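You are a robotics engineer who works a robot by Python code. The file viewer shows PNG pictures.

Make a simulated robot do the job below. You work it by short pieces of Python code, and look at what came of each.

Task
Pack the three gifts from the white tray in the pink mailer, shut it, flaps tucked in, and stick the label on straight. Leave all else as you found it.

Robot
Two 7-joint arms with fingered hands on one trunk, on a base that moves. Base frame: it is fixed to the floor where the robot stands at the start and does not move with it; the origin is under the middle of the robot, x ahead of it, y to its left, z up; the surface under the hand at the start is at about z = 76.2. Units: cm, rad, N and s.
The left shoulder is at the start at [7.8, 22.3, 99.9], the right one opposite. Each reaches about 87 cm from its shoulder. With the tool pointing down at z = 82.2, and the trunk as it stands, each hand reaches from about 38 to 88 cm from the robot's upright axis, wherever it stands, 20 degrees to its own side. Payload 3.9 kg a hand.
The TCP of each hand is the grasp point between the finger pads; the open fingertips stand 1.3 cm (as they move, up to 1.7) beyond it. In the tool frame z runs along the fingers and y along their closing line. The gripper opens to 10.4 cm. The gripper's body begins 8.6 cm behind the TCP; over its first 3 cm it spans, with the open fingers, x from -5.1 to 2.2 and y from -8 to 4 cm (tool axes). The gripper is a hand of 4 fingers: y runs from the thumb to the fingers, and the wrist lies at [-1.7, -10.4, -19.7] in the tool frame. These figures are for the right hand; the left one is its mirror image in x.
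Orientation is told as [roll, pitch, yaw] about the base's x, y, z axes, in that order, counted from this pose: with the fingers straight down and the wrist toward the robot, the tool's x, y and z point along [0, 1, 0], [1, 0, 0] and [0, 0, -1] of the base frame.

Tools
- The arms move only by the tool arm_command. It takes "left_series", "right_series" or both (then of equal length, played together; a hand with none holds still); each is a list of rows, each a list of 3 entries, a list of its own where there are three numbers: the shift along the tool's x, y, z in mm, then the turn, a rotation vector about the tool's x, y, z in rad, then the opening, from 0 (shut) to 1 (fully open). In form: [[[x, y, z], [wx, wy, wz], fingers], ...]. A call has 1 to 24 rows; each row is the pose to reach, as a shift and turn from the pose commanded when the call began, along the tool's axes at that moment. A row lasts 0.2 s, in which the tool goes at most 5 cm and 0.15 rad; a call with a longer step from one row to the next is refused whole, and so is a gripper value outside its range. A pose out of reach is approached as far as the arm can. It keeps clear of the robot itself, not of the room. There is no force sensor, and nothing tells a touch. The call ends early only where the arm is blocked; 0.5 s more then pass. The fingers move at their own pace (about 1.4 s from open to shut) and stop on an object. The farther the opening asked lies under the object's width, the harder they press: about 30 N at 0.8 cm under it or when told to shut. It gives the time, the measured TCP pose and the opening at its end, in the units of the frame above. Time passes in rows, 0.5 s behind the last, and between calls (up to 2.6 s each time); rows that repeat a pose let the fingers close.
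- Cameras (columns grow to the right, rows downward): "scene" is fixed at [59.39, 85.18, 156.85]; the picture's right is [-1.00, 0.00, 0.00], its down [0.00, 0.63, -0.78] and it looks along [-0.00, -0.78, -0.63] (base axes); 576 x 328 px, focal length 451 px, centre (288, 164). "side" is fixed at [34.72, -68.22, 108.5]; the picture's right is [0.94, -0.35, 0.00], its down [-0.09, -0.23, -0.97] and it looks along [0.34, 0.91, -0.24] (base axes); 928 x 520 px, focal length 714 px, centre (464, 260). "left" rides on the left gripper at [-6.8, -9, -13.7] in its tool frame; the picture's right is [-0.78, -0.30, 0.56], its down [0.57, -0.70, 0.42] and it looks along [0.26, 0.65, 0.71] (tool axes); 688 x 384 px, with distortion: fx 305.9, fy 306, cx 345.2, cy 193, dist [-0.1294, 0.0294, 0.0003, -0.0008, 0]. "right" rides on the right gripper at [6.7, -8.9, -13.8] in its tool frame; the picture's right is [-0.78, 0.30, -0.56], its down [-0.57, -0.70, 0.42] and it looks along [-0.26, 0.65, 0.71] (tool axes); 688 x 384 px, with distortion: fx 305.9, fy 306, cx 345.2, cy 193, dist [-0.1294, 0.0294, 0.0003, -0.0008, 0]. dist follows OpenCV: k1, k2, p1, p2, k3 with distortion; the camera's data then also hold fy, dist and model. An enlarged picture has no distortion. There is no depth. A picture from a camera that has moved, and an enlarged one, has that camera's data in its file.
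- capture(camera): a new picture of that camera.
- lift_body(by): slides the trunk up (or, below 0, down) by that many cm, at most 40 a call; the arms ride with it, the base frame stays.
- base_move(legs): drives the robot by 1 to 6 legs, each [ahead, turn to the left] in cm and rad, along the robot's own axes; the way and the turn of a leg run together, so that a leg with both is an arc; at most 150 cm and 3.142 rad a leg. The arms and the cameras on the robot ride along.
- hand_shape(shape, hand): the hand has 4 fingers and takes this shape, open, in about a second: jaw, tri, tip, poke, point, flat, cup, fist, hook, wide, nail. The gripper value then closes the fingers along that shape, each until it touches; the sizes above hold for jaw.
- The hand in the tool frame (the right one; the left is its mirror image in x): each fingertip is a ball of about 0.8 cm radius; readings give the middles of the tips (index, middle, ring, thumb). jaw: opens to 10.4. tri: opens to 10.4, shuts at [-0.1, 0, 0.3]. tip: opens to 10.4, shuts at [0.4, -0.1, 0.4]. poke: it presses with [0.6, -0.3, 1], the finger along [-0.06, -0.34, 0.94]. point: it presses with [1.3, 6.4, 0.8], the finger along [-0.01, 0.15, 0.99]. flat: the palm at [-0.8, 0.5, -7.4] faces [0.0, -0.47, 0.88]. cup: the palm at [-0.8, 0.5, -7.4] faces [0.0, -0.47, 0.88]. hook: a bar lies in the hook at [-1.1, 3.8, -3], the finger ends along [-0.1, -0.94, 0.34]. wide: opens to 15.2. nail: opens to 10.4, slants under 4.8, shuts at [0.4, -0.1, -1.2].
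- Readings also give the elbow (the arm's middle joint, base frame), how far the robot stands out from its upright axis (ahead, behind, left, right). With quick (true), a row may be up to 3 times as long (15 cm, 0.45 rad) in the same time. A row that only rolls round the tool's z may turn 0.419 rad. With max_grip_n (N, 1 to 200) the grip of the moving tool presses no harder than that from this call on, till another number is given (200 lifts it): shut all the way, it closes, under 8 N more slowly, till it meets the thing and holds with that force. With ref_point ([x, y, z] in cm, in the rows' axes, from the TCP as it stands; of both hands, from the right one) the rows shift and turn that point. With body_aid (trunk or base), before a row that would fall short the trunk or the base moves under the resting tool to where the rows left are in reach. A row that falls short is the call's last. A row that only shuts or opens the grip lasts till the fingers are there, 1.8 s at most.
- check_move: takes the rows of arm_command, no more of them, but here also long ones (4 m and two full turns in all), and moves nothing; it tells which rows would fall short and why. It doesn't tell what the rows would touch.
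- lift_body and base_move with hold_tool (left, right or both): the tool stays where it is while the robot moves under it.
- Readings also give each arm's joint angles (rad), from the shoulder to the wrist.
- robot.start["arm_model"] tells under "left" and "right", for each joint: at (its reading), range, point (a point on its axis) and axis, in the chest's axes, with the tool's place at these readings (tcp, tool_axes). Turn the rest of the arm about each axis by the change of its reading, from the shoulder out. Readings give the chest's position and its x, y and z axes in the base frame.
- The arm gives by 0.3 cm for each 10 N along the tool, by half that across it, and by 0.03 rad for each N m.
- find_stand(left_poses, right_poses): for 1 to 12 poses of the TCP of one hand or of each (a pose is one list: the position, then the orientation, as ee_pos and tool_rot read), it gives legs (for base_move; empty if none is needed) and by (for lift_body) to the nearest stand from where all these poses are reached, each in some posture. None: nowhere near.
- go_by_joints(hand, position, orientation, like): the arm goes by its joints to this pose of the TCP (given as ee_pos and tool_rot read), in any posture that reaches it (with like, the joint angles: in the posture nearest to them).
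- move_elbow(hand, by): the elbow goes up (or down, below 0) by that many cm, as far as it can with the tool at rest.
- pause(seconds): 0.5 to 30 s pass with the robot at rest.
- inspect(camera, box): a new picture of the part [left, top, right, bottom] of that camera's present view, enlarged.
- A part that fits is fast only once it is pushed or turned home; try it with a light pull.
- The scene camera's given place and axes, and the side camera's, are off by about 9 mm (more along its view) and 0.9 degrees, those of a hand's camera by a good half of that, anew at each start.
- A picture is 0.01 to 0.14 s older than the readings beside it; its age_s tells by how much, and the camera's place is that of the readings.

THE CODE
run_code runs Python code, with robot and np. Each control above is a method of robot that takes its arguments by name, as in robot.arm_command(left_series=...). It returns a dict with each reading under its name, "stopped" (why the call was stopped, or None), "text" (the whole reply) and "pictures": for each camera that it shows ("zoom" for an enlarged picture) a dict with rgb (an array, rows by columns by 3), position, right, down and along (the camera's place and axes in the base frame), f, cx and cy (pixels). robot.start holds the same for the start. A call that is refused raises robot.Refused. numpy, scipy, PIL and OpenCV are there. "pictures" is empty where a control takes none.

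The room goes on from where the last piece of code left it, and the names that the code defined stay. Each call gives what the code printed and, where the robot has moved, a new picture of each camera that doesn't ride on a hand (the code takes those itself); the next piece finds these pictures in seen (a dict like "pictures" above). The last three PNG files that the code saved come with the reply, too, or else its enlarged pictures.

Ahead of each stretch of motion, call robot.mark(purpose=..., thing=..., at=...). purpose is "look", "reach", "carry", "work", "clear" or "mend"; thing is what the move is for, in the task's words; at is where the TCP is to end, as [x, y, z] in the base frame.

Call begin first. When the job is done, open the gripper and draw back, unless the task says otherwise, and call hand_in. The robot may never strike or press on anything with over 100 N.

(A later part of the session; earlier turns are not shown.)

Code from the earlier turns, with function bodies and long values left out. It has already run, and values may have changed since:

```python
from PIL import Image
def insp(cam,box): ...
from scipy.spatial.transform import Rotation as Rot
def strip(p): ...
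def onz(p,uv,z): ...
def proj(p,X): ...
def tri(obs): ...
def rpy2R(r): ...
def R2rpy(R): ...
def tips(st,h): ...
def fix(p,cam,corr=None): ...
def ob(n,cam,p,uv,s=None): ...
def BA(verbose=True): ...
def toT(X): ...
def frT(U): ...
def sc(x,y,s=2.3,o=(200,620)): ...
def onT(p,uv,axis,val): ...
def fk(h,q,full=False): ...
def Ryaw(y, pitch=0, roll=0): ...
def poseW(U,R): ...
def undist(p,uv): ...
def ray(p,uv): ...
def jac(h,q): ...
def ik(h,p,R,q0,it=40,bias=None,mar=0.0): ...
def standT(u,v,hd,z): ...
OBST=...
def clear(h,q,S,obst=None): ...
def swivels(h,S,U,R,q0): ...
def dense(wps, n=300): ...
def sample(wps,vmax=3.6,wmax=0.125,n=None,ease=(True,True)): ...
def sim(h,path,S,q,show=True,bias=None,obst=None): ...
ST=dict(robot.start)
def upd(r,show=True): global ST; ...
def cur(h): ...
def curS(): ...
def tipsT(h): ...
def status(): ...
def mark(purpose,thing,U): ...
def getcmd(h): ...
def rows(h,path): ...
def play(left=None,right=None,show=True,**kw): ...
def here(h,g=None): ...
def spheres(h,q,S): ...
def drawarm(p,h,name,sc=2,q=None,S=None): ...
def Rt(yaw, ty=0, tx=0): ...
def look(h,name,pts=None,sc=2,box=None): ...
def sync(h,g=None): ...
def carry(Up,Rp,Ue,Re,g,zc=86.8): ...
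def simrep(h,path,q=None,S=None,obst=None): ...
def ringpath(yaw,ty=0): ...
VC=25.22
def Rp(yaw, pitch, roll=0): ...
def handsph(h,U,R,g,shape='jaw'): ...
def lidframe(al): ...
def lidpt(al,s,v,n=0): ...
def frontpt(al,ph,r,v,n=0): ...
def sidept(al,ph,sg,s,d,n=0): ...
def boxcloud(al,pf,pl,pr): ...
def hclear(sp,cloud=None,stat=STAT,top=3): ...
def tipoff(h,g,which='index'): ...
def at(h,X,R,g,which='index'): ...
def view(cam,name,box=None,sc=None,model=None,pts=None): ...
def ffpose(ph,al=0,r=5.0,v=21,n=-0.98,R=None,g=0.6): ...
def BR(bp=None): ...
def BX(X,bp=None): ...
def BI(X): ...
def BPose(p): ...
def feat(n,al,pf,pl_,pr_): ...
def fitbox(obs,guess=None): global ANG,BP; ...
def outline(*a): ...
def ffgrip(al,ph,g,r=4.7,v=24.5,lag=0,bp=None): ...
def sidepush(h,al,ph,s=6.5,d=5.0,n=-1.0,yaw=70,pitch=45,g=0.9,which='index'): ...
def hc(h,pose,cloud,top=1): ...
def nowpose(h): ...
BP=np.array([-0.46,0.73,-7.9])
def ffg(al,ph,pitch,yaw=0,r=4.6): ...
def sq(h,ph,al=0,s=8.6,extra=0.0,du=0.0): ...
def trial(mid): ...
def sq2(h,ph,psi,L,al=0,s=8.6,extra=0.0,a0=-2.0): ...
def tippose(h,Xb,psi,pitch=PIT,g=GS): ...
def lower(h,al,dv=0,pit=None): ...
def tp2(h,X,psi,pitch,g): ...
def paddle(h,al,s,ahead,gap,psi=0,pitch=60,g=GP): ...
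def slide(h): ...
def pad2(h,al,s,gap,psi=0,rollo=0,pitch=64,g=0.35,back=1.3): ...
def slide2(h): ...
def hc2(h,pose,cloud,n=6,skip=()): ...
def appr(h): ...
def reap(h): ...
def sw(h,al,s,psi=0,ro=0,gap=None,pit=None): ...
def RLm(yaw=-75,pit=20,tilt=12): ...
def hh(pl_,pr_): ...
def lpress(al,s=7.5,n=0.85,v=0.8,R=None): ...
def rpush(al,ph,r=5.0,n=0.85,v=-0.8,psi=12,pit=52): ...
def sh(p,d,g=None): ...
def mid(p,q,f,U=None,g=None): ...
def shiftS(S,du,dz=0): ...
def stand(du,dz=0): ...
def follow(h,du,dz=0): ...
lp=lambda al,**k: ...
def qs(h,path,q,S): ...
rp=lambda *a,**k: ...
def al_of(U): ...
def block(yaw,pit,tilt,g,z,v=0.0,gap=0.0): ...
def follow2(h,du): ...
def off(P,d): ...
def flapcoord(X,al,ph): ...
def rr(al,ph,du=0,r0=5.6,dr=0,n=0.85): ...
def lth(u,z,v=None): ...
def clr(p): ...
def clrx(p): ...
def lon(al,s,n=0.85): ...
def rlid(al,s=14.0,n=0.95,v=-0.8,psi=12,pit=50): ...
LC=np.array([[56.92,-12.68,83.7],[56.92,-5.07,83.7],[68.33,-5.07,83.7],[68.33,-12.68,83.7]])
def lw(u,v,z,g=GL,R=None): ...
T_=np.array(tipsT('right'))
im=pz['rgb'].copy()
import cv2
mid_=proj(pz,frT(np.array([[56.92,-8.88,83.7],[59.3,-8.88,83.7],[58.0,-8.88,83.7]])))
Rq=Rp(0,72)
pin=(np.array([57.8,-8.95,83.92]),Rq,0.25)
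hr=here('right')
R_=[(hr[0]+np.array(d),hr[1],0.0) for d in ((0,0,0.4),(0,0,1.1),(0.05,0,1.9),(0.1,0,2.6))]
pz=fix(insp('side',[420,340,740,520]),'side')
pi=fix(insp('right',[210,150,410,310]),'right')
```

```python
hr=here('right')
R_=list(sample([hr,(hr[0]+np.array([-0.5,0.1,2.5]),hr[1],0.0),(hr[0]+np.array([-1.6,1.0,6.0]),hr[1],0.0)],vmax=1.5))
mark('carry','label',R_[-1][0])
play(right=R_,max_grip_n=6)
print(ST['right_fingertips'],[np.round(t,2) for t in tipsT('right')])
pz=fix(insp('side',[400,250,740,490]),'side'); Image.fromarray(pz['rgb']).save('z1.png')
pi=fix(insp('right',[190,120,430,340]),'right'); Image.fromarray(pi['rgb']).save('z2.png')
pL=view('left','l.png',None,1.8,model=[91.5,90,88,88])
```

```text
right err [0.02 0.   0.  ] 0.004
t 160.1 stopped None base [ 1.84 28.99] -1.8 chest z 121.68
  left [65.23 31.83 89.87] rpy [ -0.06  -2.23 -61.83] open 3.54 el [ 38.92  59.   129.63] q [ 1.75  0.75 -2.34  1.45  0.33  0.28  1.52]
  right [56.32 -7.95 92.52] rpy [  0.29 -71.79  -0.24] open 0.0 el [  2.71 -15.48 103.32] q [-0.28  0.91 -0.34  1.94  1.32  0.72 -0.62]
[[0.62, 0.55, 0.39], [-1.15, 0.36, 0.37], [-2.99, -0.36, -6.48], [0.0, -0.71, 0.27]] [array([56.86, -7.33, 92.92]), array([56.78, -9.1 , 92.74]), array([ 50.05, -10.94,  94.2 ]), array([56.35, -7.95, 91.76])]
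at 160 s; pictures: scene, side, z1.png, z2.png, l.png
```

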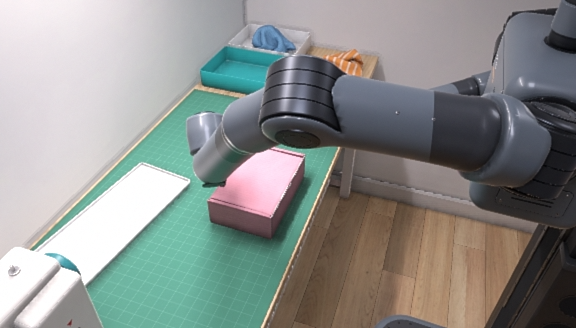

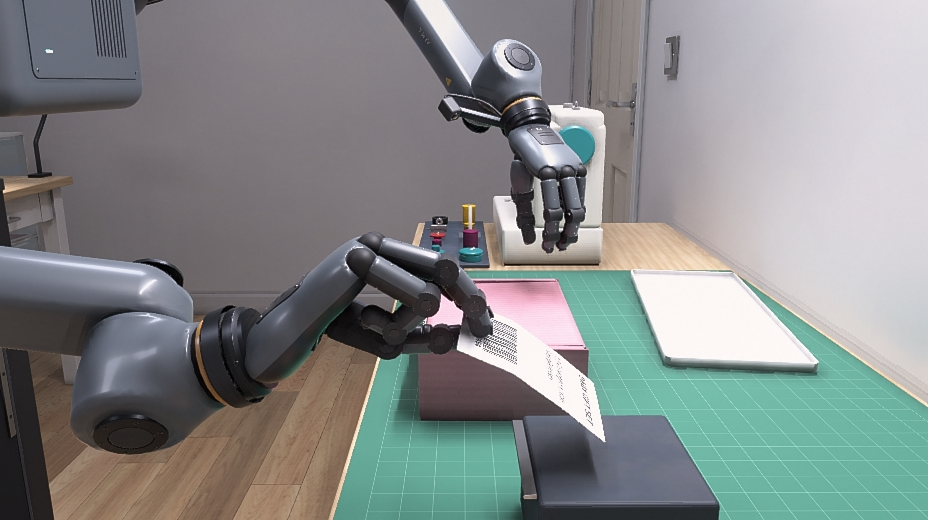

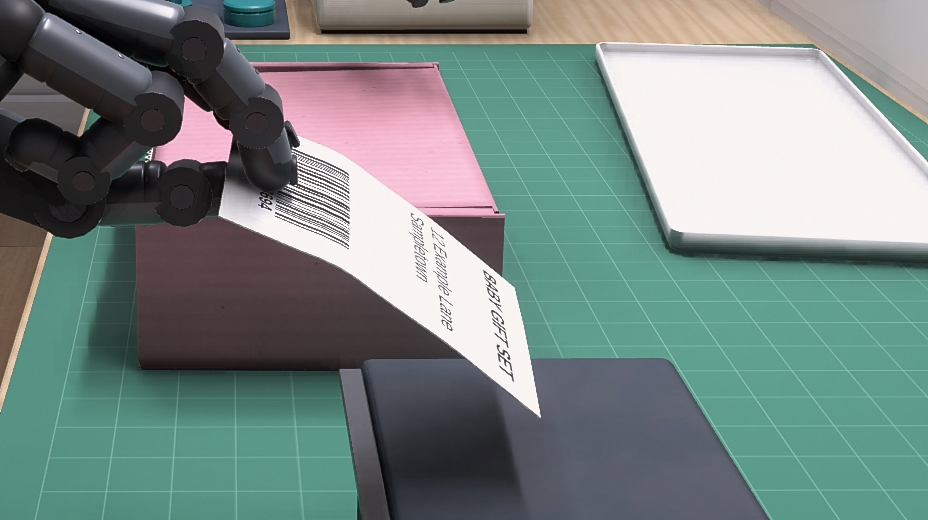

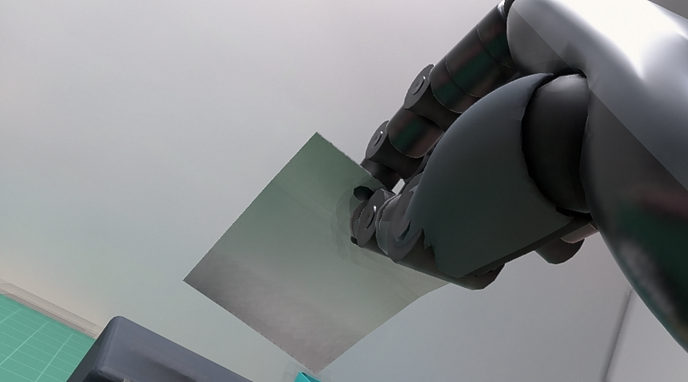

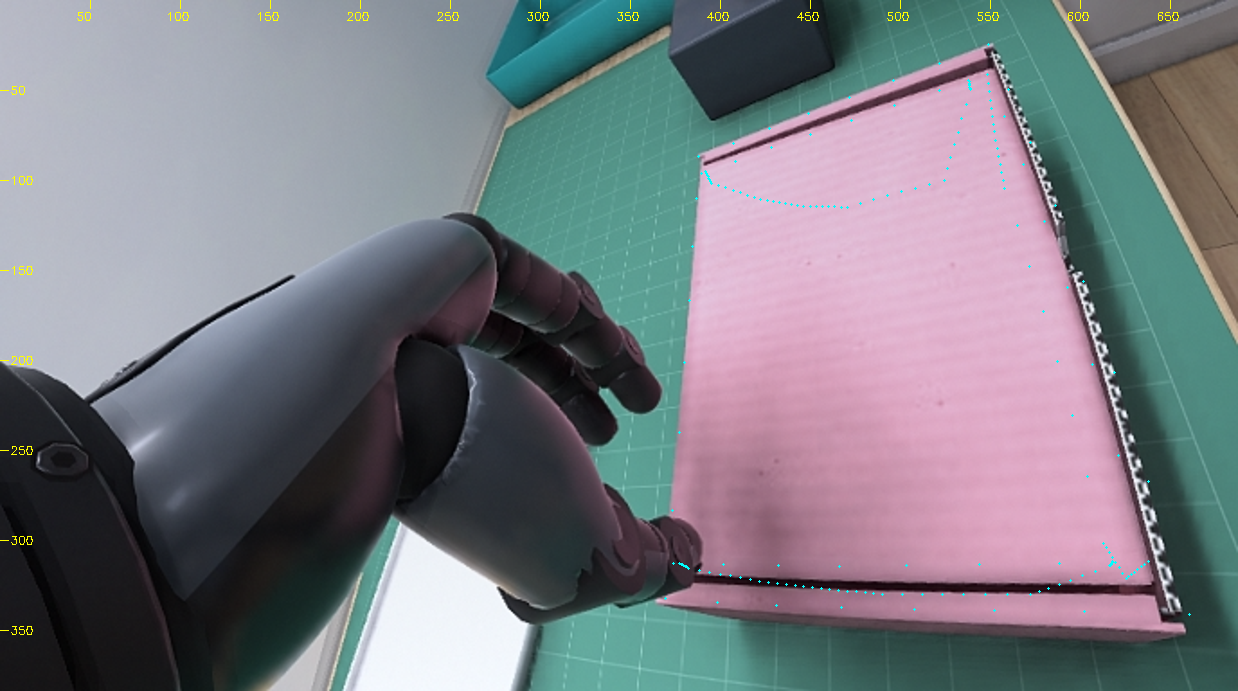

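```python
from scipy.optimize import least_squares
LLen,LW=11.41,7.61
def labpts(x,s,w):
    R=Rot.from_euler('ZX',[x[3],x[4]],degrees=True).as_matrix()
    k=4.6; a1,a2=np.radians(x[5]),np.radians(x[6])
    s1=min(s,k); s2=max(0,s-k)
    return x[:3]+R@np.array([s1*np.cos(a1)+s2*np.cos(a2),w*LW/2,-s1*np.sin(a1)-s2*np.sin(a2)])
def fitlab(obs,x0):
    def res(x):
        o=[]
        for p,(s,w),uv in obs:
            X=labpts(x,s,w); d=np.linalg.norm(frT(X)-np.array(p['position']))
            o+=list((proj(p,frT(X[None]))[0]-np.array(uv))*d/p['f'])
        return np.array(o)
    r=least_squares(res,x0); print('label',r.x.round(2),'res',r.fun.round(2)); return r.x
xl=fitlab([(pz,(0,-1),(219,216)),(pz,(LLen,-1),(540,417)),(pz,(LLen,1),(515,288)),(pz,(4.6,-1),(335,265)),(pi,(0,1),(316,132)),(pi,(LLen,1),(183,280)),(pi,(LLen,-1),(318,373))],np.array([55.4,-8,93,0,8,25,40.]))
print([labpts(xl,s,w).round(2) for s,w in ((0,1),(0,-1),(LLen,1),(LLen,-1))])
print(tri([(pz,(540,417)),(pi,(318,373))]),tri([(pz,(515,288)),(pi,(183,280))]))
pb_=fix(insp('side',[400,260,620,380]),'side'); Image.fromarray(pb_['rgb']).save('z1.png')
pc=fix(insp('scene',[195,140,320,245]),'scene'); Image.fromarray(pc['rgb']).save('z2.png')
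pl2=fix(insp('left',[350,0,688,384]),'left'); Image.fromarray(pl2['rgb']).save('z3.png')
```

```text
label [55.31 -7.69 92.63 -4.6   4.91 25.87 38.64] res [-0.27 -0.09 -0.15 -0.08 -0.14  0.01  0.58  0.43 -0.14 -0.17  0.04 -0.02  0.14 -0.07]
[array([55.62, -3.91, 92.95]), array([ 55.01, -11.47,  92.3 ]), array([65.09, -4.14, 86.72]), array([ 64.48, -11.69,  86.07])]
(array([ 56.52, -33.45,  85.96]), [0.01, 0.01]) (array([ 59.7 , -26.59,  86.7 ]), [0.02, 0.02])
at 160 s; pictures: z1.png, z2.png, z3.png
```

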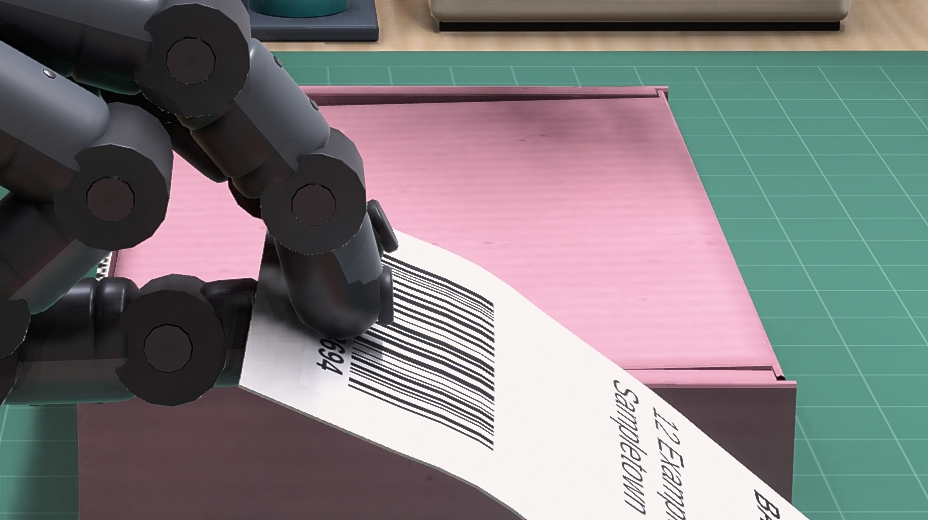

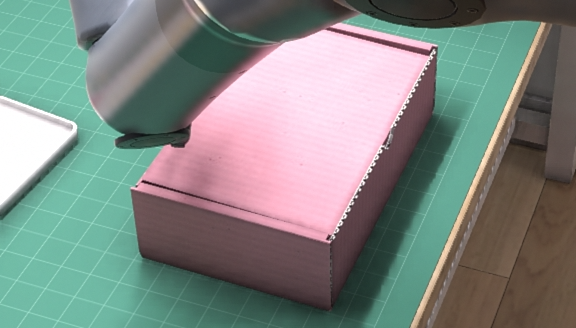

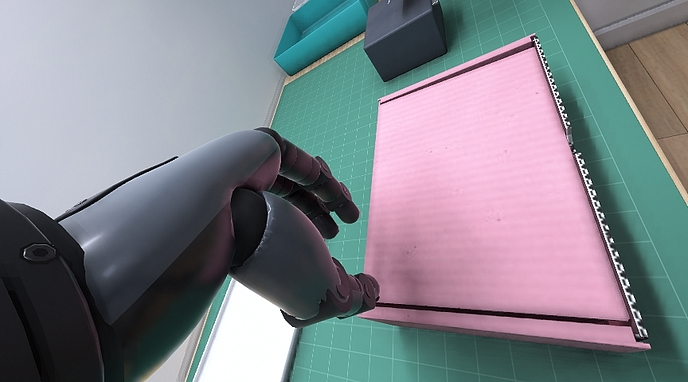

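```python
pb2=fix(insp('side',[400,250,620,400]),'side')
fitbox([(pb2,1,dict(FRt=(146,341),BRt=(737,344),FLt=(197,101),BLt=(632,101)))],guess=None); bp_side=BP.copy() if hasattr(BP,'copy') else list(BP)
fitbox([(pl2,1,dict(FRt=(535,34),BRt=(378,99),FLt=(650,349),BLt=(354,316)))],guess=None)
fitbox([(pc,1,dict(FRt=(437,47),FLt=(331,240),FLb=(331,308),BLt=(131,189),BLb=(140,255)))],guess=None)
fitbox([(pb2,1,dict(FRt=(146,341),BRt=(737,344),FLt=(197,101),BLt=(632,101))),(pc,1,dict(FRt=(437,47),FLt=(331,240),FLb=(331,308),BLt=(131,189),BLb=(140,255)))],guess=None)
FR_=toT(tri([(pz,(540,417)),(pi,(318,373))])[0]); FL_=toT(tri([(pz,(515,288)),(pi,(183,280))])[0]); print(FR_,FL_)
w=(FL_-FR_); print(np.linalg.norm(w),np.degrees(np.arctan2(-w[0],w[1])),np.degrees(np.arcsin(w[2]/np.linalg.norm(w))))
xl=fitlab([(pz,(0,-1),(219,216)),(pz,(LLen,-1),(540,417)),(pz,(LLen,1),(515,288)),(pi,(0,1),(316,132)),(pi,(LLen,1),(183,280)),(pi,(LLen,-1),(318,373))],xl)
print([labpts(xl,s,w).round(2) for s,w in ((0,1),(0,-1),(LLen,1),(LLen,-1))])
print('lid front z',onT(pb2,(202,119),1,BX([50.6,36.5,0])[1]),onT(pb2,(622,109),1,BX([66.1,36.5,0])[1]))
```

```text
BP [ 1.4  -2.27 -1.05] ANG [ 68.95 108.    88.    88.  ] res [ 0.02  0.03 -0.03 -0.02  0.03  0.02 -0.02  0.01]
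BP [ 1.62 -2.18 -1.15] ANG [ 68.95 108.    88.    88.  ] res [ 0.07  0.18  0.1   0.17 -0.21 -0.06  0.36 -0.04]
BP [ 1.45 -2.26 -0.74] ANG [ 68.95 108.    88.    88.  ] res [-0.05 -0.15 -0.07  0.13  0.01  0.12  0.02 -0.11  0.09  0.  ]
BP [ 1.42 -2.26 -0.92] ANG [ 68.95 108.    88.    88.  ] res [ 0.07  0.03  0.01 -0.03  0.02  0.02 -0.04 -0.    0.01 -0.12 -0.08  0.15  0.    0.13  0.03 -0.13  0.1  -0.02]
[ 64.63 -11.67  85.96] [65.23 -4.12 86.7 ]
7.60377609242821 -4.515069580698334 5.595641321494816
label [55.55 -7.87 92.61 -3.98  5.57 23.85 40.81] res [ 0.01  0.04  0.04  0.02 -0.04  0.03 -0.02 -0.06  0.02 -0.01  0.01 -0.01]
[array([55.81, -4.1 , 92.98]), array([ 55.28, -11.65,  92.24]), array([65.19, -4.13, 86.7 ]), array([ 64.66, -11.69,  85.96])]
lid front z [52.09 34.36 83.4 ] [67.42 34.12 83.76]
at 160 s; pictures: 387_zoom.png
```

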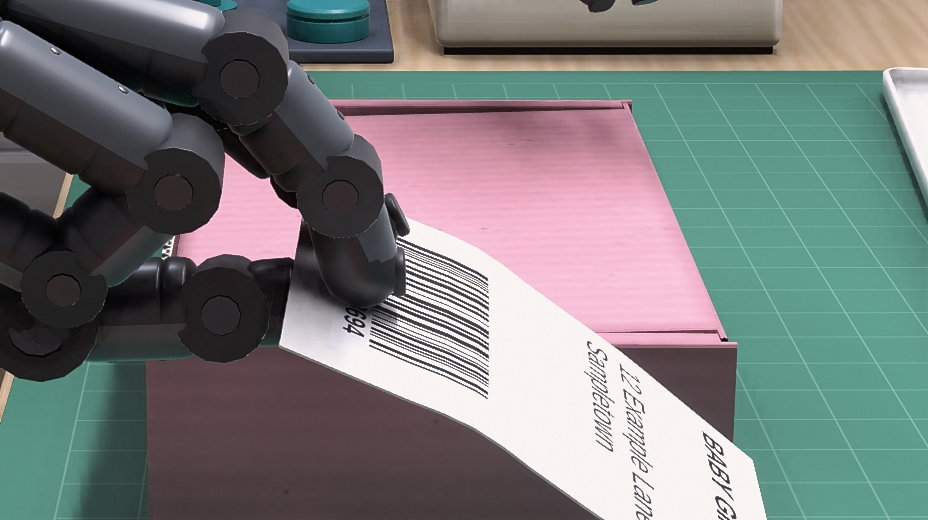

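```python
BP[:]=[1.42,-2.26,-0.95]
U0,R0_=cur('right'); 
nearc=xl[:3].copy(); Rlab=Rot.from_euler('ZX',[-4.25,5.6],degrees=True).as_matrix()
Rfix=BR()@Rlab.T
RPL=Rfix@R0_
offT=Rfix@(U0-nearc)          # TCP relative to the label's near-edge middle
print(offT.round(2),R2rpy(RPL) if False else '')
def lay(un,z,g=0.0,v=0.0): return (BX([un,VC+v,z])+offT,RPL,g)
hover=lay(54.73,91.8)
hr=here('right')
WR=[hr,mid(hr,hover,0.5,g=0.0),hover]; WR[1]=(WR[1][0]+[0,0,0.6],WR[1][1],0.0)
R_=sample(WR,vmax=3.0); print(len(R_))
ext=[lay(54.73,90.0),lay(53.67,88.1),lay(53.3,86.5),lay(50,87,0.15),lay(47,82,0.15)]
r=robot.check_move(right_series=rows('right',list(R_)+ext)); print(r['text'][:250])
simrep('right',list(R_)+ext,obst={'table':OBST['table']})
print(hc2('right',ext[2],boxcloud(91.6,90,88,88),5))
RW2=RLm(-73,1.5,0)
r=robot.check_move(left_series=rows('left',[lw(60.6,27.7,87,R=RW2),lw(60.6,27.7,84.3,R=RW2),lw(53,27.7,84.1,R=RW2),lw(53,25,85,R=RW2),lw(63,25,84.3,R=RW2)])); print(r['text'][:250])
print(hh(lw(60.6,27.7,84.3,R=RW2),ext[2]),hh(here('left'),hover))
```

```text
[ 0.77 -0.04 -0.09] 
13
every row is in reach
right fingertips at the last pose, as now bent (base frame): [[55.0, 5.1, 82.2], [54.4, 3.4, 82.2], [47.4, 3.7, 83.8], [54.3, 4.5, 81.1]]
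18 rows; min clear (3.0, 'thumb', 'table') row 17 max err 0.00 min margin 0.44 j4 row 6 min|q6| 0.62 end el [ 4.9  -2.28 94.16] [-0.15  0.4  -0.94  1.75  1.1   0.97 -1.12] end clear (3.0, 'thumb', 'table')
[(0.2, 'thumb', 'front'), (0.5, 'thumb', 'lid'), (1.0, 'thumb', 'ff'), (1.4, 'thumb_tip', 'lid'), (2.8, 'index_tip', 'lid')]
every row is in reach
left fingertips at the last pose, as now bent (base frame): [[67.0, -6.4, 84.3], [69.0, -6.5, 84.3], [71.2, -3.2, 90.0], [68.3, -1.0, 84.3]]
(4.1, 'thumb', 'index') (7.9, 'index', 'index_tip')
at 160 s; pictures: scene, side
```

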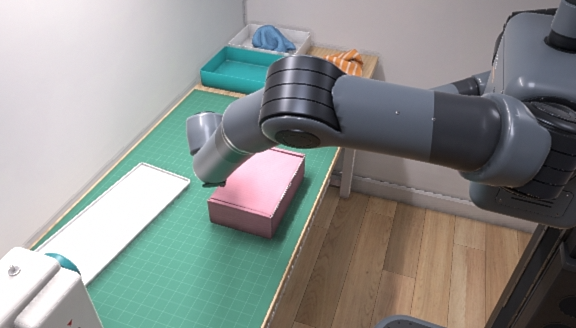

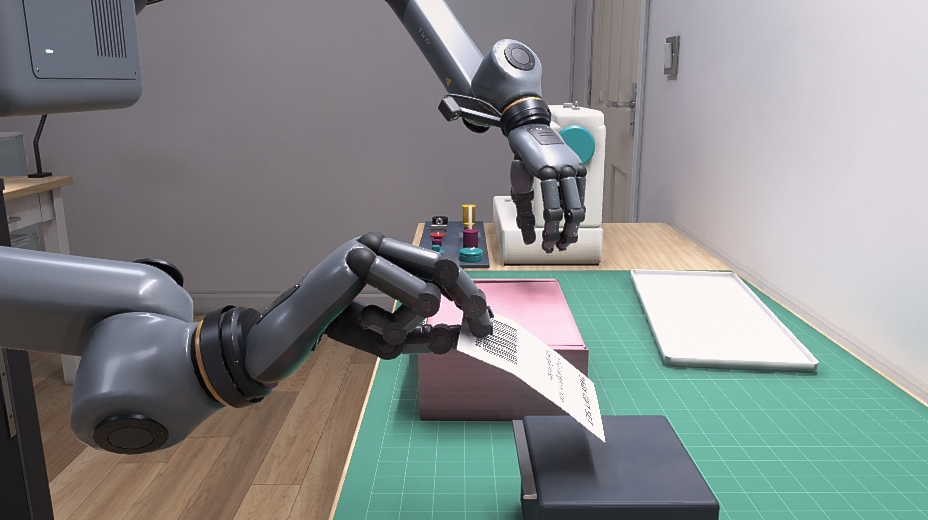

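```python
mark('carry','label',hover[0])
play(right=R_)
print(ST['right_fingertips'])
pz=fix(insp('side',[420,200,620,360]),'side'); Image.fromarray(pz['rgb']).save('z1.png')
pi=fix(insp('right',[190,120,430,340]),'right'); Image.fromarray(pi['rgb']).save('z2.png')
pl2=fix(insp('left',[380,0,688,384]),'left'); Image.fromarray(pl2['rgb']).save('z3.png')
```

```text
right err [-0.07  0.01  0.02] 0.003
t 163.2 stopped None base [ 1.84 28.99] -1.8 chest z 121.67
  left [65.24 31.83 89.87] rpy [ -0.06  -2.23 -61.83] open 3.54 el [ 38.92  59.   129.63] q [ 1.75  0.75 -2.34  1.45  0.33  0.28  1.52]
  right [56.85 22.99 91.73] rpy [-16.79 -70.76  19.19] open 0.0 el [ 6.97 -0.78 93.61] q [-0.1   0.33 -0.72  1.96  1.33  0.66 -1.4 ]
[[0.62, 0.55, 0.39], [-1.13, 0.46, 0.43], [-2.99, -0.36, -6.48], [0.0, -0.71, 0.27]]
at 163 s; pictures: scene, side, z1.png, z2.png, z3.png
```

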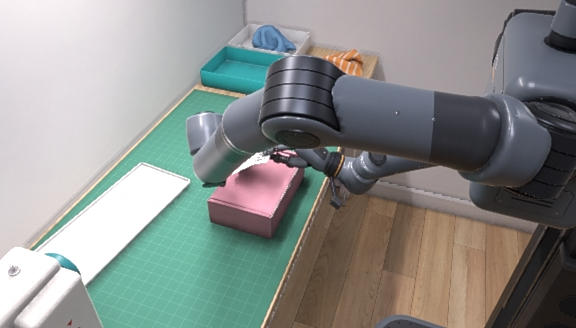

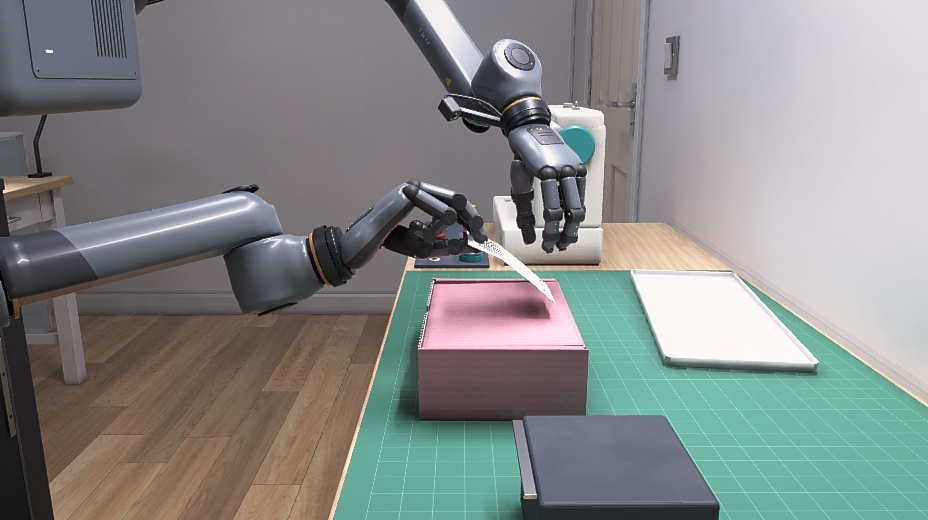

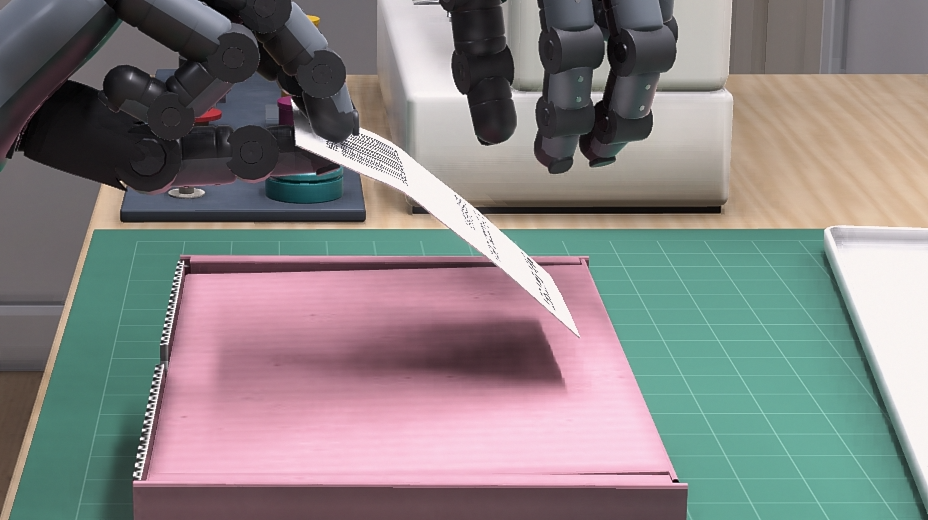

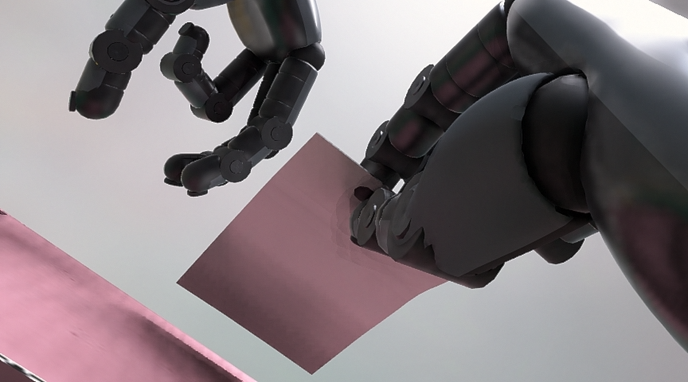

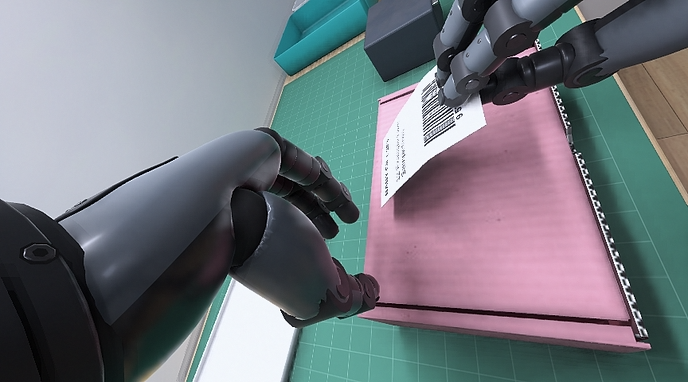

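```python
x0=np.r_[BX([54.7,VC,91.8]),-1,0,24,41]
xl=fitlab([(pz,(0,-1),(296,145)),(pz,(LLen,-1),(579,337)),(pz,(LLen,1),(549,273)),(pi,(0,1),(316,132)),(pi,(LLen,1),(177,283)),(pi,(LLen,-1),(311,374))],x0)
print([BI(labpts(xl,s,w)).round(2) for s,w in ((0,1),(0,-1),(LLen,1),(LLen,-1))])
xl2=fitlab([(pz,(0,-1),(296,145)),(pz,(LLen,-1),(579,337)),(pz,(LLen,1),(549,273)),(pi,(0,1),(316,132)),(pi,(LLen,1),(177,283)),(pi,(LLen,-1),(311,374)),(pl2,(0,1),(486,122)),(pl2,(LLen,1),(381,207)),(pl2,(LLen,-1),(383,139))],x0)
print([BI(labpts(xl2,s,w)).round(2) for s,w in ((0,1),(0,-1),(LLen,1),(LLen,-1))])
FR_=BI(toT(tri([(pz,(579,337)),(pi,(311,374))])[0])); FL_=BI(toT(tri([(pz,(549,273)),(pi,(177,283))])[0])); print(FR_,FL_)
w=(FL_-FR_); print(np.linalg.norm(w),np.degrees(np.arctan2(-w[0],w[1])),np.degrees(np.arcsin(w[2]/np.linalg.norm(w))))
```

```text
label [56.22 23.17 91.77  1.12 -0.46 24.64 42.42] res [ 0.03  0.11  0.02  0.12 -0.03  0.19  0.02 -0.12 -0.02 -0.13  0.13 -0.1 ]
[array([54.66, 29.18, 91.74]), array([54.94, 21.57, 91.8 ]), array([63.87, 29.46, 85.22]), array([64.14, 21.85, 85.29])]
label [56.34 22.91 91.96  0.96 -0.04 26.79 41.47] res [ 0.14  0.    0.16  0.1   0.13  0.11  0.33 -0.1   0.33 -0.13  0.38 -0.08  0.13  0.32  0.19  0.28  0.23  0.35]
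[array([54.79, 28.92, 91.96]), array([55.05, 21.31, 91.96]), array([64.  , 29.22, 85.37]), array([64.25, 21.61, 85.38])]
[64.11 21.94 85.27] [63.88 29.41 85.29]
7.466007781869822 1.8190669663537733 0.1439745674781376
at 163 s; pictures: none, as the robot has not moved
```

```python
hr=here('right')
RPL=Rot.from_euler('z',-1.9,degrees=True).as_matrix()@hr[1]
offT=hr[0]-BX([54.85,25.3,91.8])
def lay(un,z,g=0.0,v=0.05): return (BX([un,VC+v,z])+offT,RPL,g)
R_=[lay(54.85,91.4),lay(54.85,90.8),lay(54.8,90.2),lay(54.3,89.3),lay(53.85,88.4),lay(53.55,87.6),lay(53.35,87.0),lay(53.3,86.7)]
hl=here('left'); over=lw(60.8,27.7,86.3,R=RW2)
L=[hl]*3+list(sample([hl,mid(hl,over,0.6,U=BI(hl[0])*0.4+BI(over[0])*0.6+[0,0,0.9]),over],n=5))
print(min(hh(a,b) for a,b in zip(L,R_)))
mark('carry','label',R_[-1][0])
play(left=L,right=R_)
print(ST['right_fingertips'],[np.round(BI(t),2) for t in tipsT('left')])
pz=fix(insp('side',[420,220,620,360]),'side'); Image.fromarray(pz['rgb']).save('z1.png')
pl2=view('left','z3.png',None,1.8,model=[91.5,90,88,88])
```

```text
(4.7, 'thumb', 'index')
left err [ 0.12 -0.02  0.  ] 0.007
right err [-0.    0.06 -0.02] 0.005
t 165.1 stopped None base [ 1.84 28.99] -1.8 chest z 121.69
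  left [63.1  22.88 86.57] rpy [ -0.06  -1.49 -73.58] open 3.54 el [ 40.36  52.44 126.45] q [ 1.7   0.5  -2.32  1.26  0.33  0.36  1.49]
  right [55.37 23.04 86.59] rpy [-16.73 -70.87  17.29] open 0.0 el [ 7.36 -0.86 93.63] q [-0.08  0.33 -0.81  1.8   1.22  0.82 -1.25]
[[0.62, 0.55, 0.39], [-1.13, 0.46, 0.43], [-2.99, -0.36, -6.48], [0.0, -0.71, 0.27]] [array([61.58, 22.38, 86.26]), array([63.46, 23.04, 86.2 ]), array([64.3 , 26.91, 91.88]), array([60.89, 27.87, 86.21])]
at 165 s; pictures: scene, side, z1.png, z3.png
```

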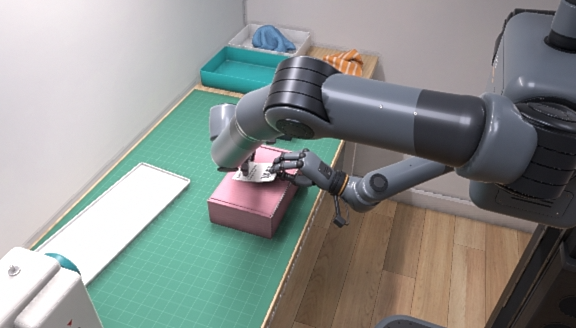

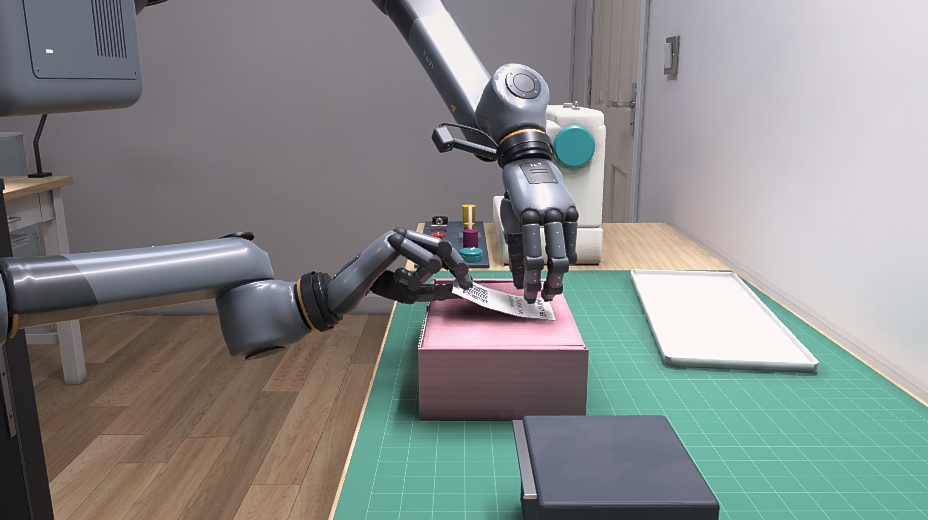

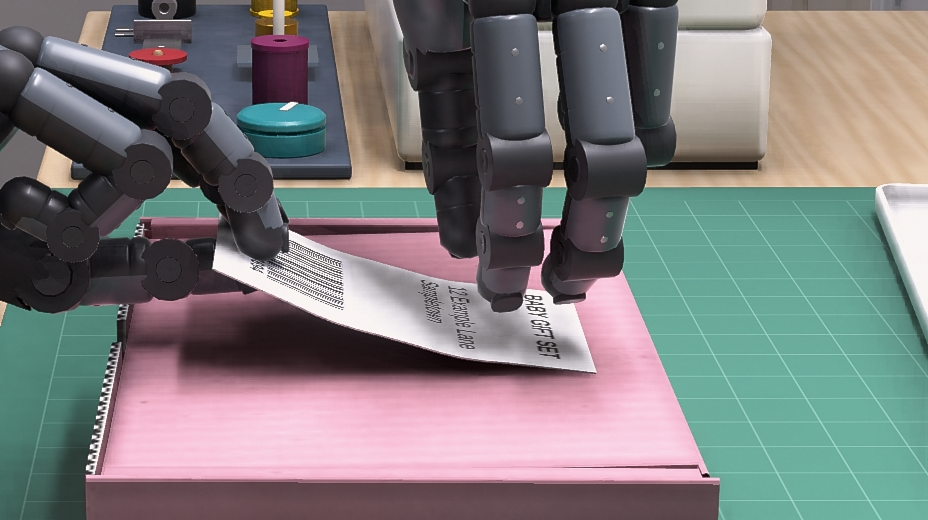

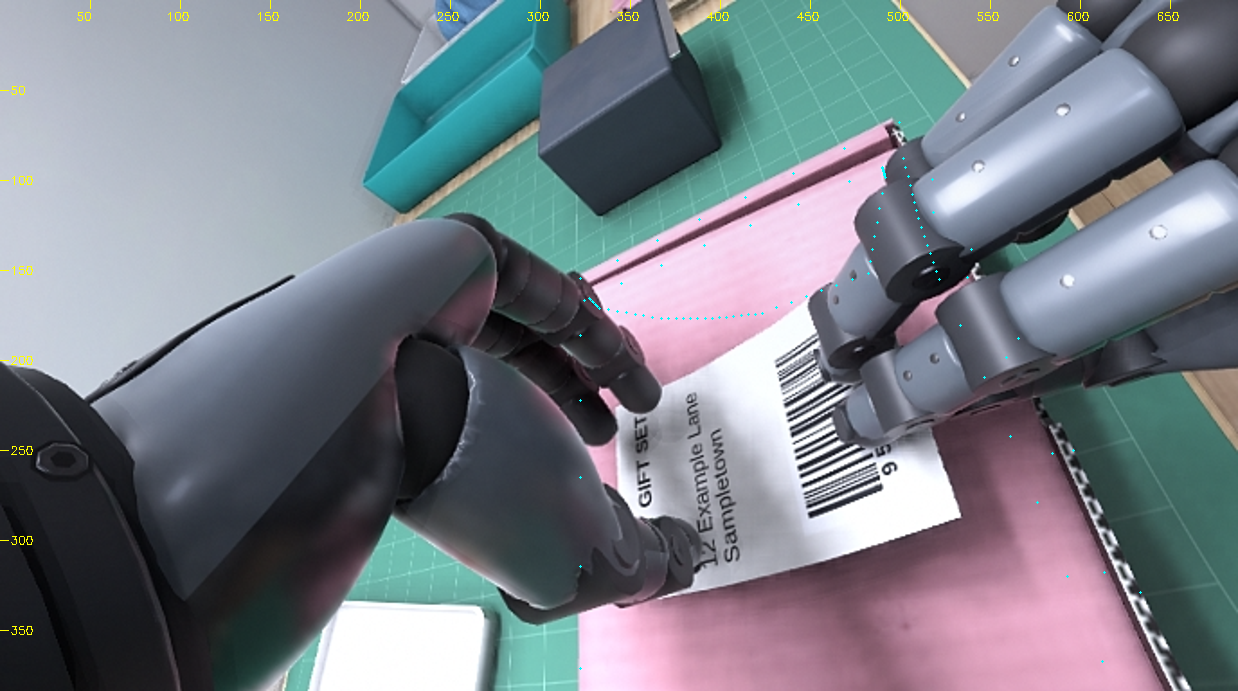

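```python
pq=fix(insp('side',[520,280,600,360]),'side'); Image.fromarray(pq['rgb']).save('z2.png')
A_=BI(onT(pz,(596,372),2,83.72)); B_=BI(onT(pz,(578,308),2,83.72)); print(A_,B_,np.degrees(np.arctan2(-(B_-A_)[0],(B_-A_)[1])))
print('near right',BI(onT(pz,(213,268),1,BX([53.3,VC-3.8,0])[1])))
pl3=fix(insp('left',[300,130,580,384]),'left'); Image.fromarray(pl3['rgb']).save('z3.png')
```

```text
[64.13 21.42 83.72] [64.26 27.54 83.72] -1.1976167231313974
near right [53.22 21.42 86.82]
at 165 s; pictures: z2.png, z3.png
```

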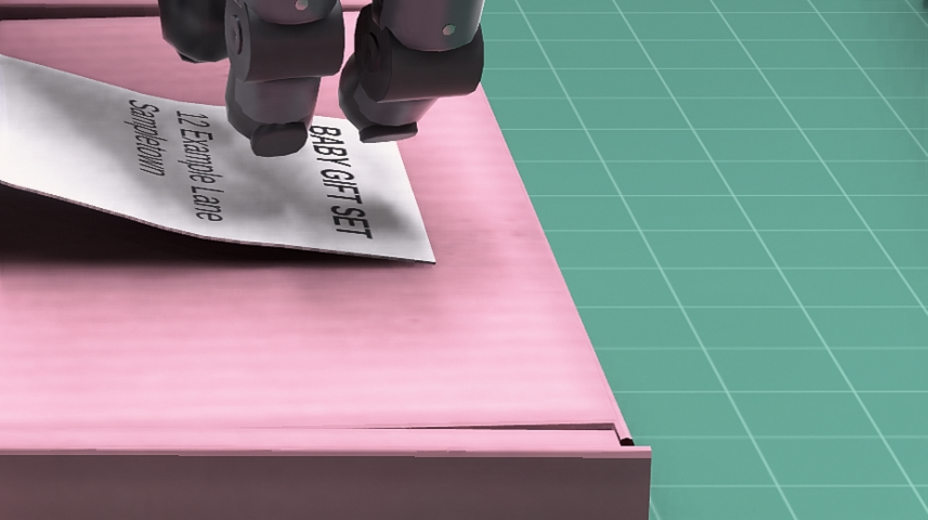

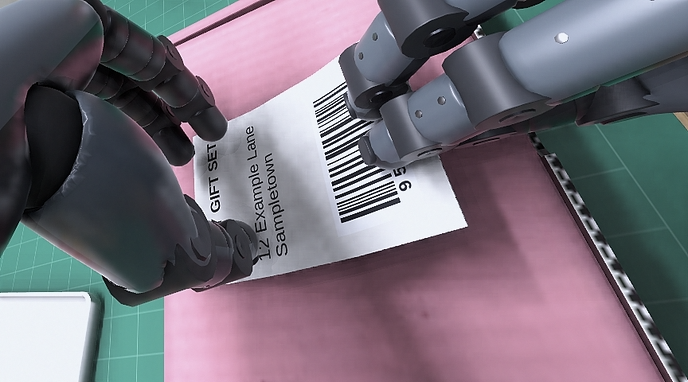

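```python
def edgefit(p,a,b,z,hw=7,n=25):
    im=p['rgb'].astype(float); a=np.array(a,float); b=np.array(b,float); d=(b-a)/np.linalg.norm(b-a); nn=np.array([-d[1],d[0]])
    from scipy.ndimage import map_coordinates as mc
    P=[]
    for t in np.linspace(0.06,0.94,n):
        c=a+(b-a)*t; ks=np.arange(-hw,hw+0.01,0.25); xy=c+ks[:,None]*nn
        pr=np.array([mc(im[...,k],[xy[:,1],xy[:,0]],order=1) for k in range(3)]); f=pr[0]-pr[1]; gr=np.abs(np.gradient(f))**2
        P.append(BI(onT(p,c+nn*(ks*gr).sum()/gr.sum(),2,z)))
    P=np.array(P); m_=P.mean(0); v=np.linalg.svd(P[:,:2]-m_[:2])[2][0]; angd=np.degrees(np.arctan2(v[1],v[0]))
    return m_.round(2), round(float((angd+45)%90-45),2), round(float(np.linalg.norm(P[0]-P[-1])),1)
print('side: label far',edgefit(pq,(435,262),(397,143),83.72),'box back',edgefit(pq,(624,428),(484,88),83.77))
print('left: label far',edgefit(pl3,(193,168),(197,226),83.72,4),'near',edgefit(pl3,(441,160),(467,227),86.75,5),'box back',edgefit(pl3,(164,305),(163,378),83.77,4))
```

```text
side: label far (array([64.15, 24.54, 83.72]), -0.21, 5.7) box back (array([66.07, 21.7 , 83.77]), 0.01, 15.2)
left: label far (array([64.51, 24.27, 83.72]), 0.83, 2.7) near (array([53.41, 27.62, 86.75]), 0.56, 1.8) box back (array([66.42, 30.44, 83.77]), 0.51, 2.4)
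at 165 s; pictures: none, as the robot has not moved
```

```python
hl,hr=here('left'),here('right')
L=[sh(hl,(-0.05,0,-0.7)),sh(hl,(-0.1,0,-1.35)),sh(hl,(-0.1,0,-1.7)),sh(hl,(-0.1,0,-1.9))]
R_=[sh(hr,(0.04*k,0,0)) for k in (1,2,3,3)]
mark('work','label',L[-1][0])
play(left=L,right=R_)
print(ST['left_fingertips'],[np.round(BI(t),2) for t in tipsT('left')])
pq=fix(insp('side',[440,260,600,360]),'side'); Image.fromarray(pq['rgb']).save('z2.png')
```

```text
left err [0.21 0.03 0.4 ] 0.004
right err [ 0.04  0.1  -0.06] 0.005
t 166.1 stopped None base [ 1.85 28.99] -1.7 chest z 121.65
  left [63.09 22.93 85.07] rpy [ -0.17  -1.43 -73.86] open 3.6 el [ 40.36  52.07 125.  ] q [ 1.66  0.48 -2.31  1.23  0.33  0.36  1.47]
  right [55.53 23.07 86.55] rpy [-16.9  -70.87  17.41] open 0.0 el [ 7.28 -0.86 93.48] q [-0.08  0.33 -0.81  1.8   1.22  0.82 -1.25]
[[-0.94, 2.65, 0.38], [1.05, 2.58, 0.44], [3.0, -0.72, -5.33], [0.04, -2.8, 0.29]] [array([61.56, 22.43, 84.76]), array([63.44, 23.08, 84.69]), array([64.31, 26.95, 90.37]), array([60.89, 27.92, 84.71])]
at 166 s; pictures: scene, side, z2.png
```

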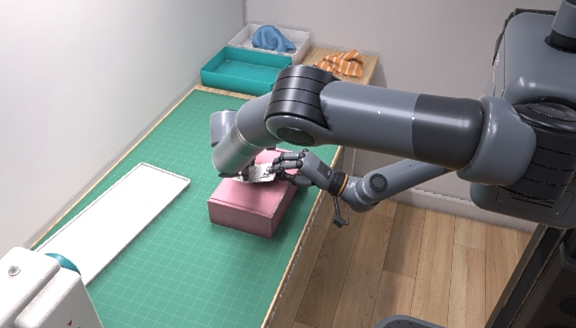

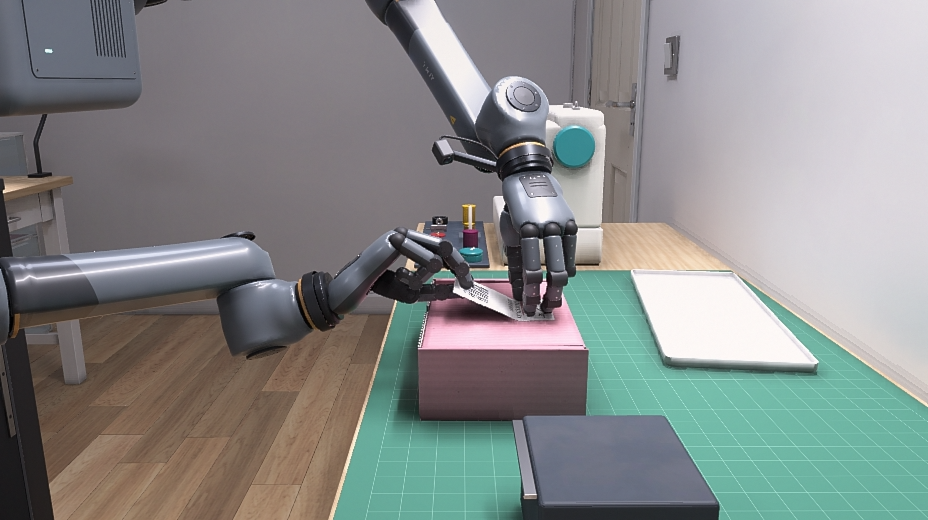

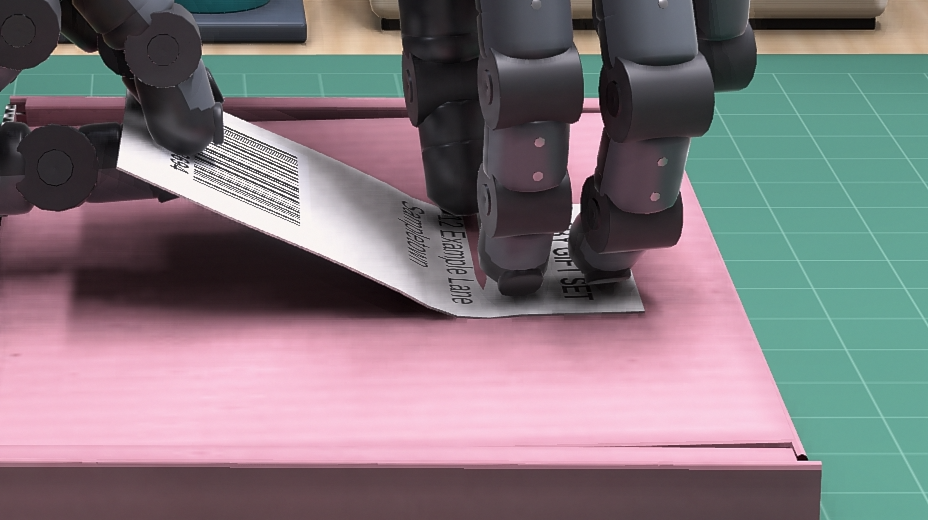

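```python
hr=here('right'); GB=0.15
brace=BPose(at('right',np.array([49.2,VC-1.2,81.7]),Rp(3,56),GB,'middle'))
o1=sh(hr,(-0.05,0,0.5),GB)
W=[o1,sh(o1,(-2.2,0,0.1)),mid(o1,brace,0.35,U=BI(o1[0])+[-5.5,0,-0.8]),mid(o1,brace,0.9,U=BI(brace[0])+[-0.9,0,1.2]),brace]
R_=[o1,o1]+list(sample(W,vmax=1.7))
print([hc2('right',p,boxcloud(91.6,90,88,88),1)[0] for p in R_]); print(hc2('right',brace,boxcloud(91.6,90,88,88),8))
r=robot.check_move(right_series=rows('right',R_)); print(r['text'][:100])
```

```text
[(0.6, 'thumb', 'front'), (0.6, 'thumb', 'front'), (0.6, 'thumb', 'front'), (0.4, 'thumb', 'front'), (0.8, 'thumb', 'front'), (0.9, 'thumb_tip', 'front'), (1.7, 'thumb_tip', 'front'), (1.8, 'index_tip', 'front'), (1.1, 'middle_tip', 'front'), (1.1, 'middle_tip', 'front'), (0.5, 'middle', 'front'), (0.3, 'middle', 'front')]
[(0.3, 'middle', 'front'), (0.3, 'middle_tip', 'front'), (0.4, 'index', 'front'), (0.4, 'index_tip', 'front'), (0.7, 'middle_tip', 'ff'), (0.8, 'middle', 'ff'), (0.9, 'index', 'ff'), (0.9, 'index_tip', 'ff')]
every row is in reach
right fingertips at the last pose, as now bent (base frame): [[55.2, 4.8, 80.8
at 166 s; pictures: scene, side
```

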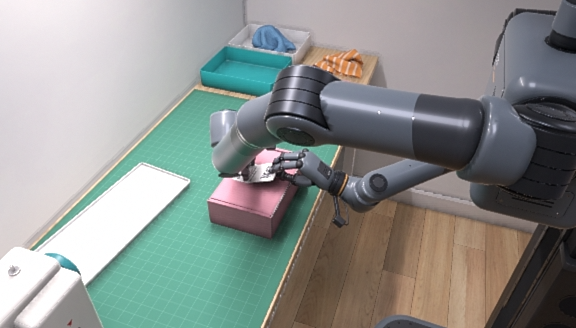

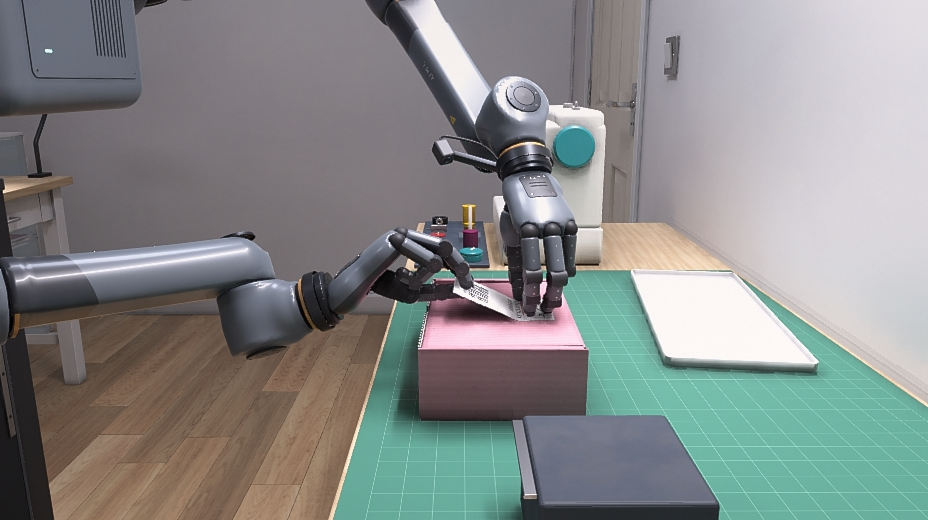

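```python
R_=[(hr[0],hr[1],0.09),o1]+list(sample(W,vmax=1.7))
mark('clear','label',brace[0])
play(right=R_,max_grip_n=25)
print(ST['right_fingertips'],[np.round(BI(t),2) for t in tipsT('right')])
pq=fix(insp('side',[400,250,600,380]),'side'); Image.fromarray(pq['rgb']).save('z2.png')
pl3=fix(insp('left',[300,100,640,384]),'left'); Image.fromarray(pl3['rgb']).save('z3.png')
```

```text
right err [-0.55  0.16  2.16] 0.039
!! t: 169.8
left_ee_pos: [66.54, -0.38, 85.06]
left_tool_rot: [0.003, -0.028, -1.647]
left_opening: 3.78
left_shape: tri
left_fingertips: [[-0.94, 2.65, 0.38], [1.05, 2.58, 0.44], [3.0, -0.72, -5.33], [0.06, -2.98, 0.26]]
left_joint angles: [1.646, 0.478, -2.307, 1.229, 0.326, 0.361, 1.464]
left_elbow: [55.97, 34.96, 124.7]
right_ee_pos: [53.78, 4.68, 82.79]
right_tool_rot: [0.015, -1.015, -0.336]
right_opening: 1.58
right_shape: tri
right_fingertips: [[0.87, 1.79, 0.43], [-1.04, 1.83, 0.5], [-2.91, -0.67, -5.42], [0.28, 0.31, -0.42]]
right_joint angles: [-0.304, 0.325, -0.775, 1.972, 1.415, 0.68
t 169.8 stopped None base [ 1.82 28.99] -1.8 chest z 121.59
  left [62.5  22.83 85.06] rpy [  0.17  -1.6  -73.98] open 3.78 el [ 40.28  52.27 124.7 ] q [ 1.65  0.48 -2.31  1.23  0.33  0.36  1.46]
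  right [48.78 23.12 82.79] rpy [  0.86 -58.16   1.14] open 1.58 el [ 0.51 -0.44 94.15] q [-0.3   0.33 -0.78  1.97  1.42  0.69 -1.4 ]
[[0.87, 1.79, 0.43], [-1.04, 1.83, 0.5], [-2.91, -0.67, -5.42], [0.28, 0.31, -0.42]] [array([48.62, 26.13, 84.09]), array([48.8 , 24.22, 84.07]), array([42.55, 22.03, 85.06]), array([47.15, 25.47, 83.28])]
at 170 s; pictures: scene, side, z2.png, z3.png
```

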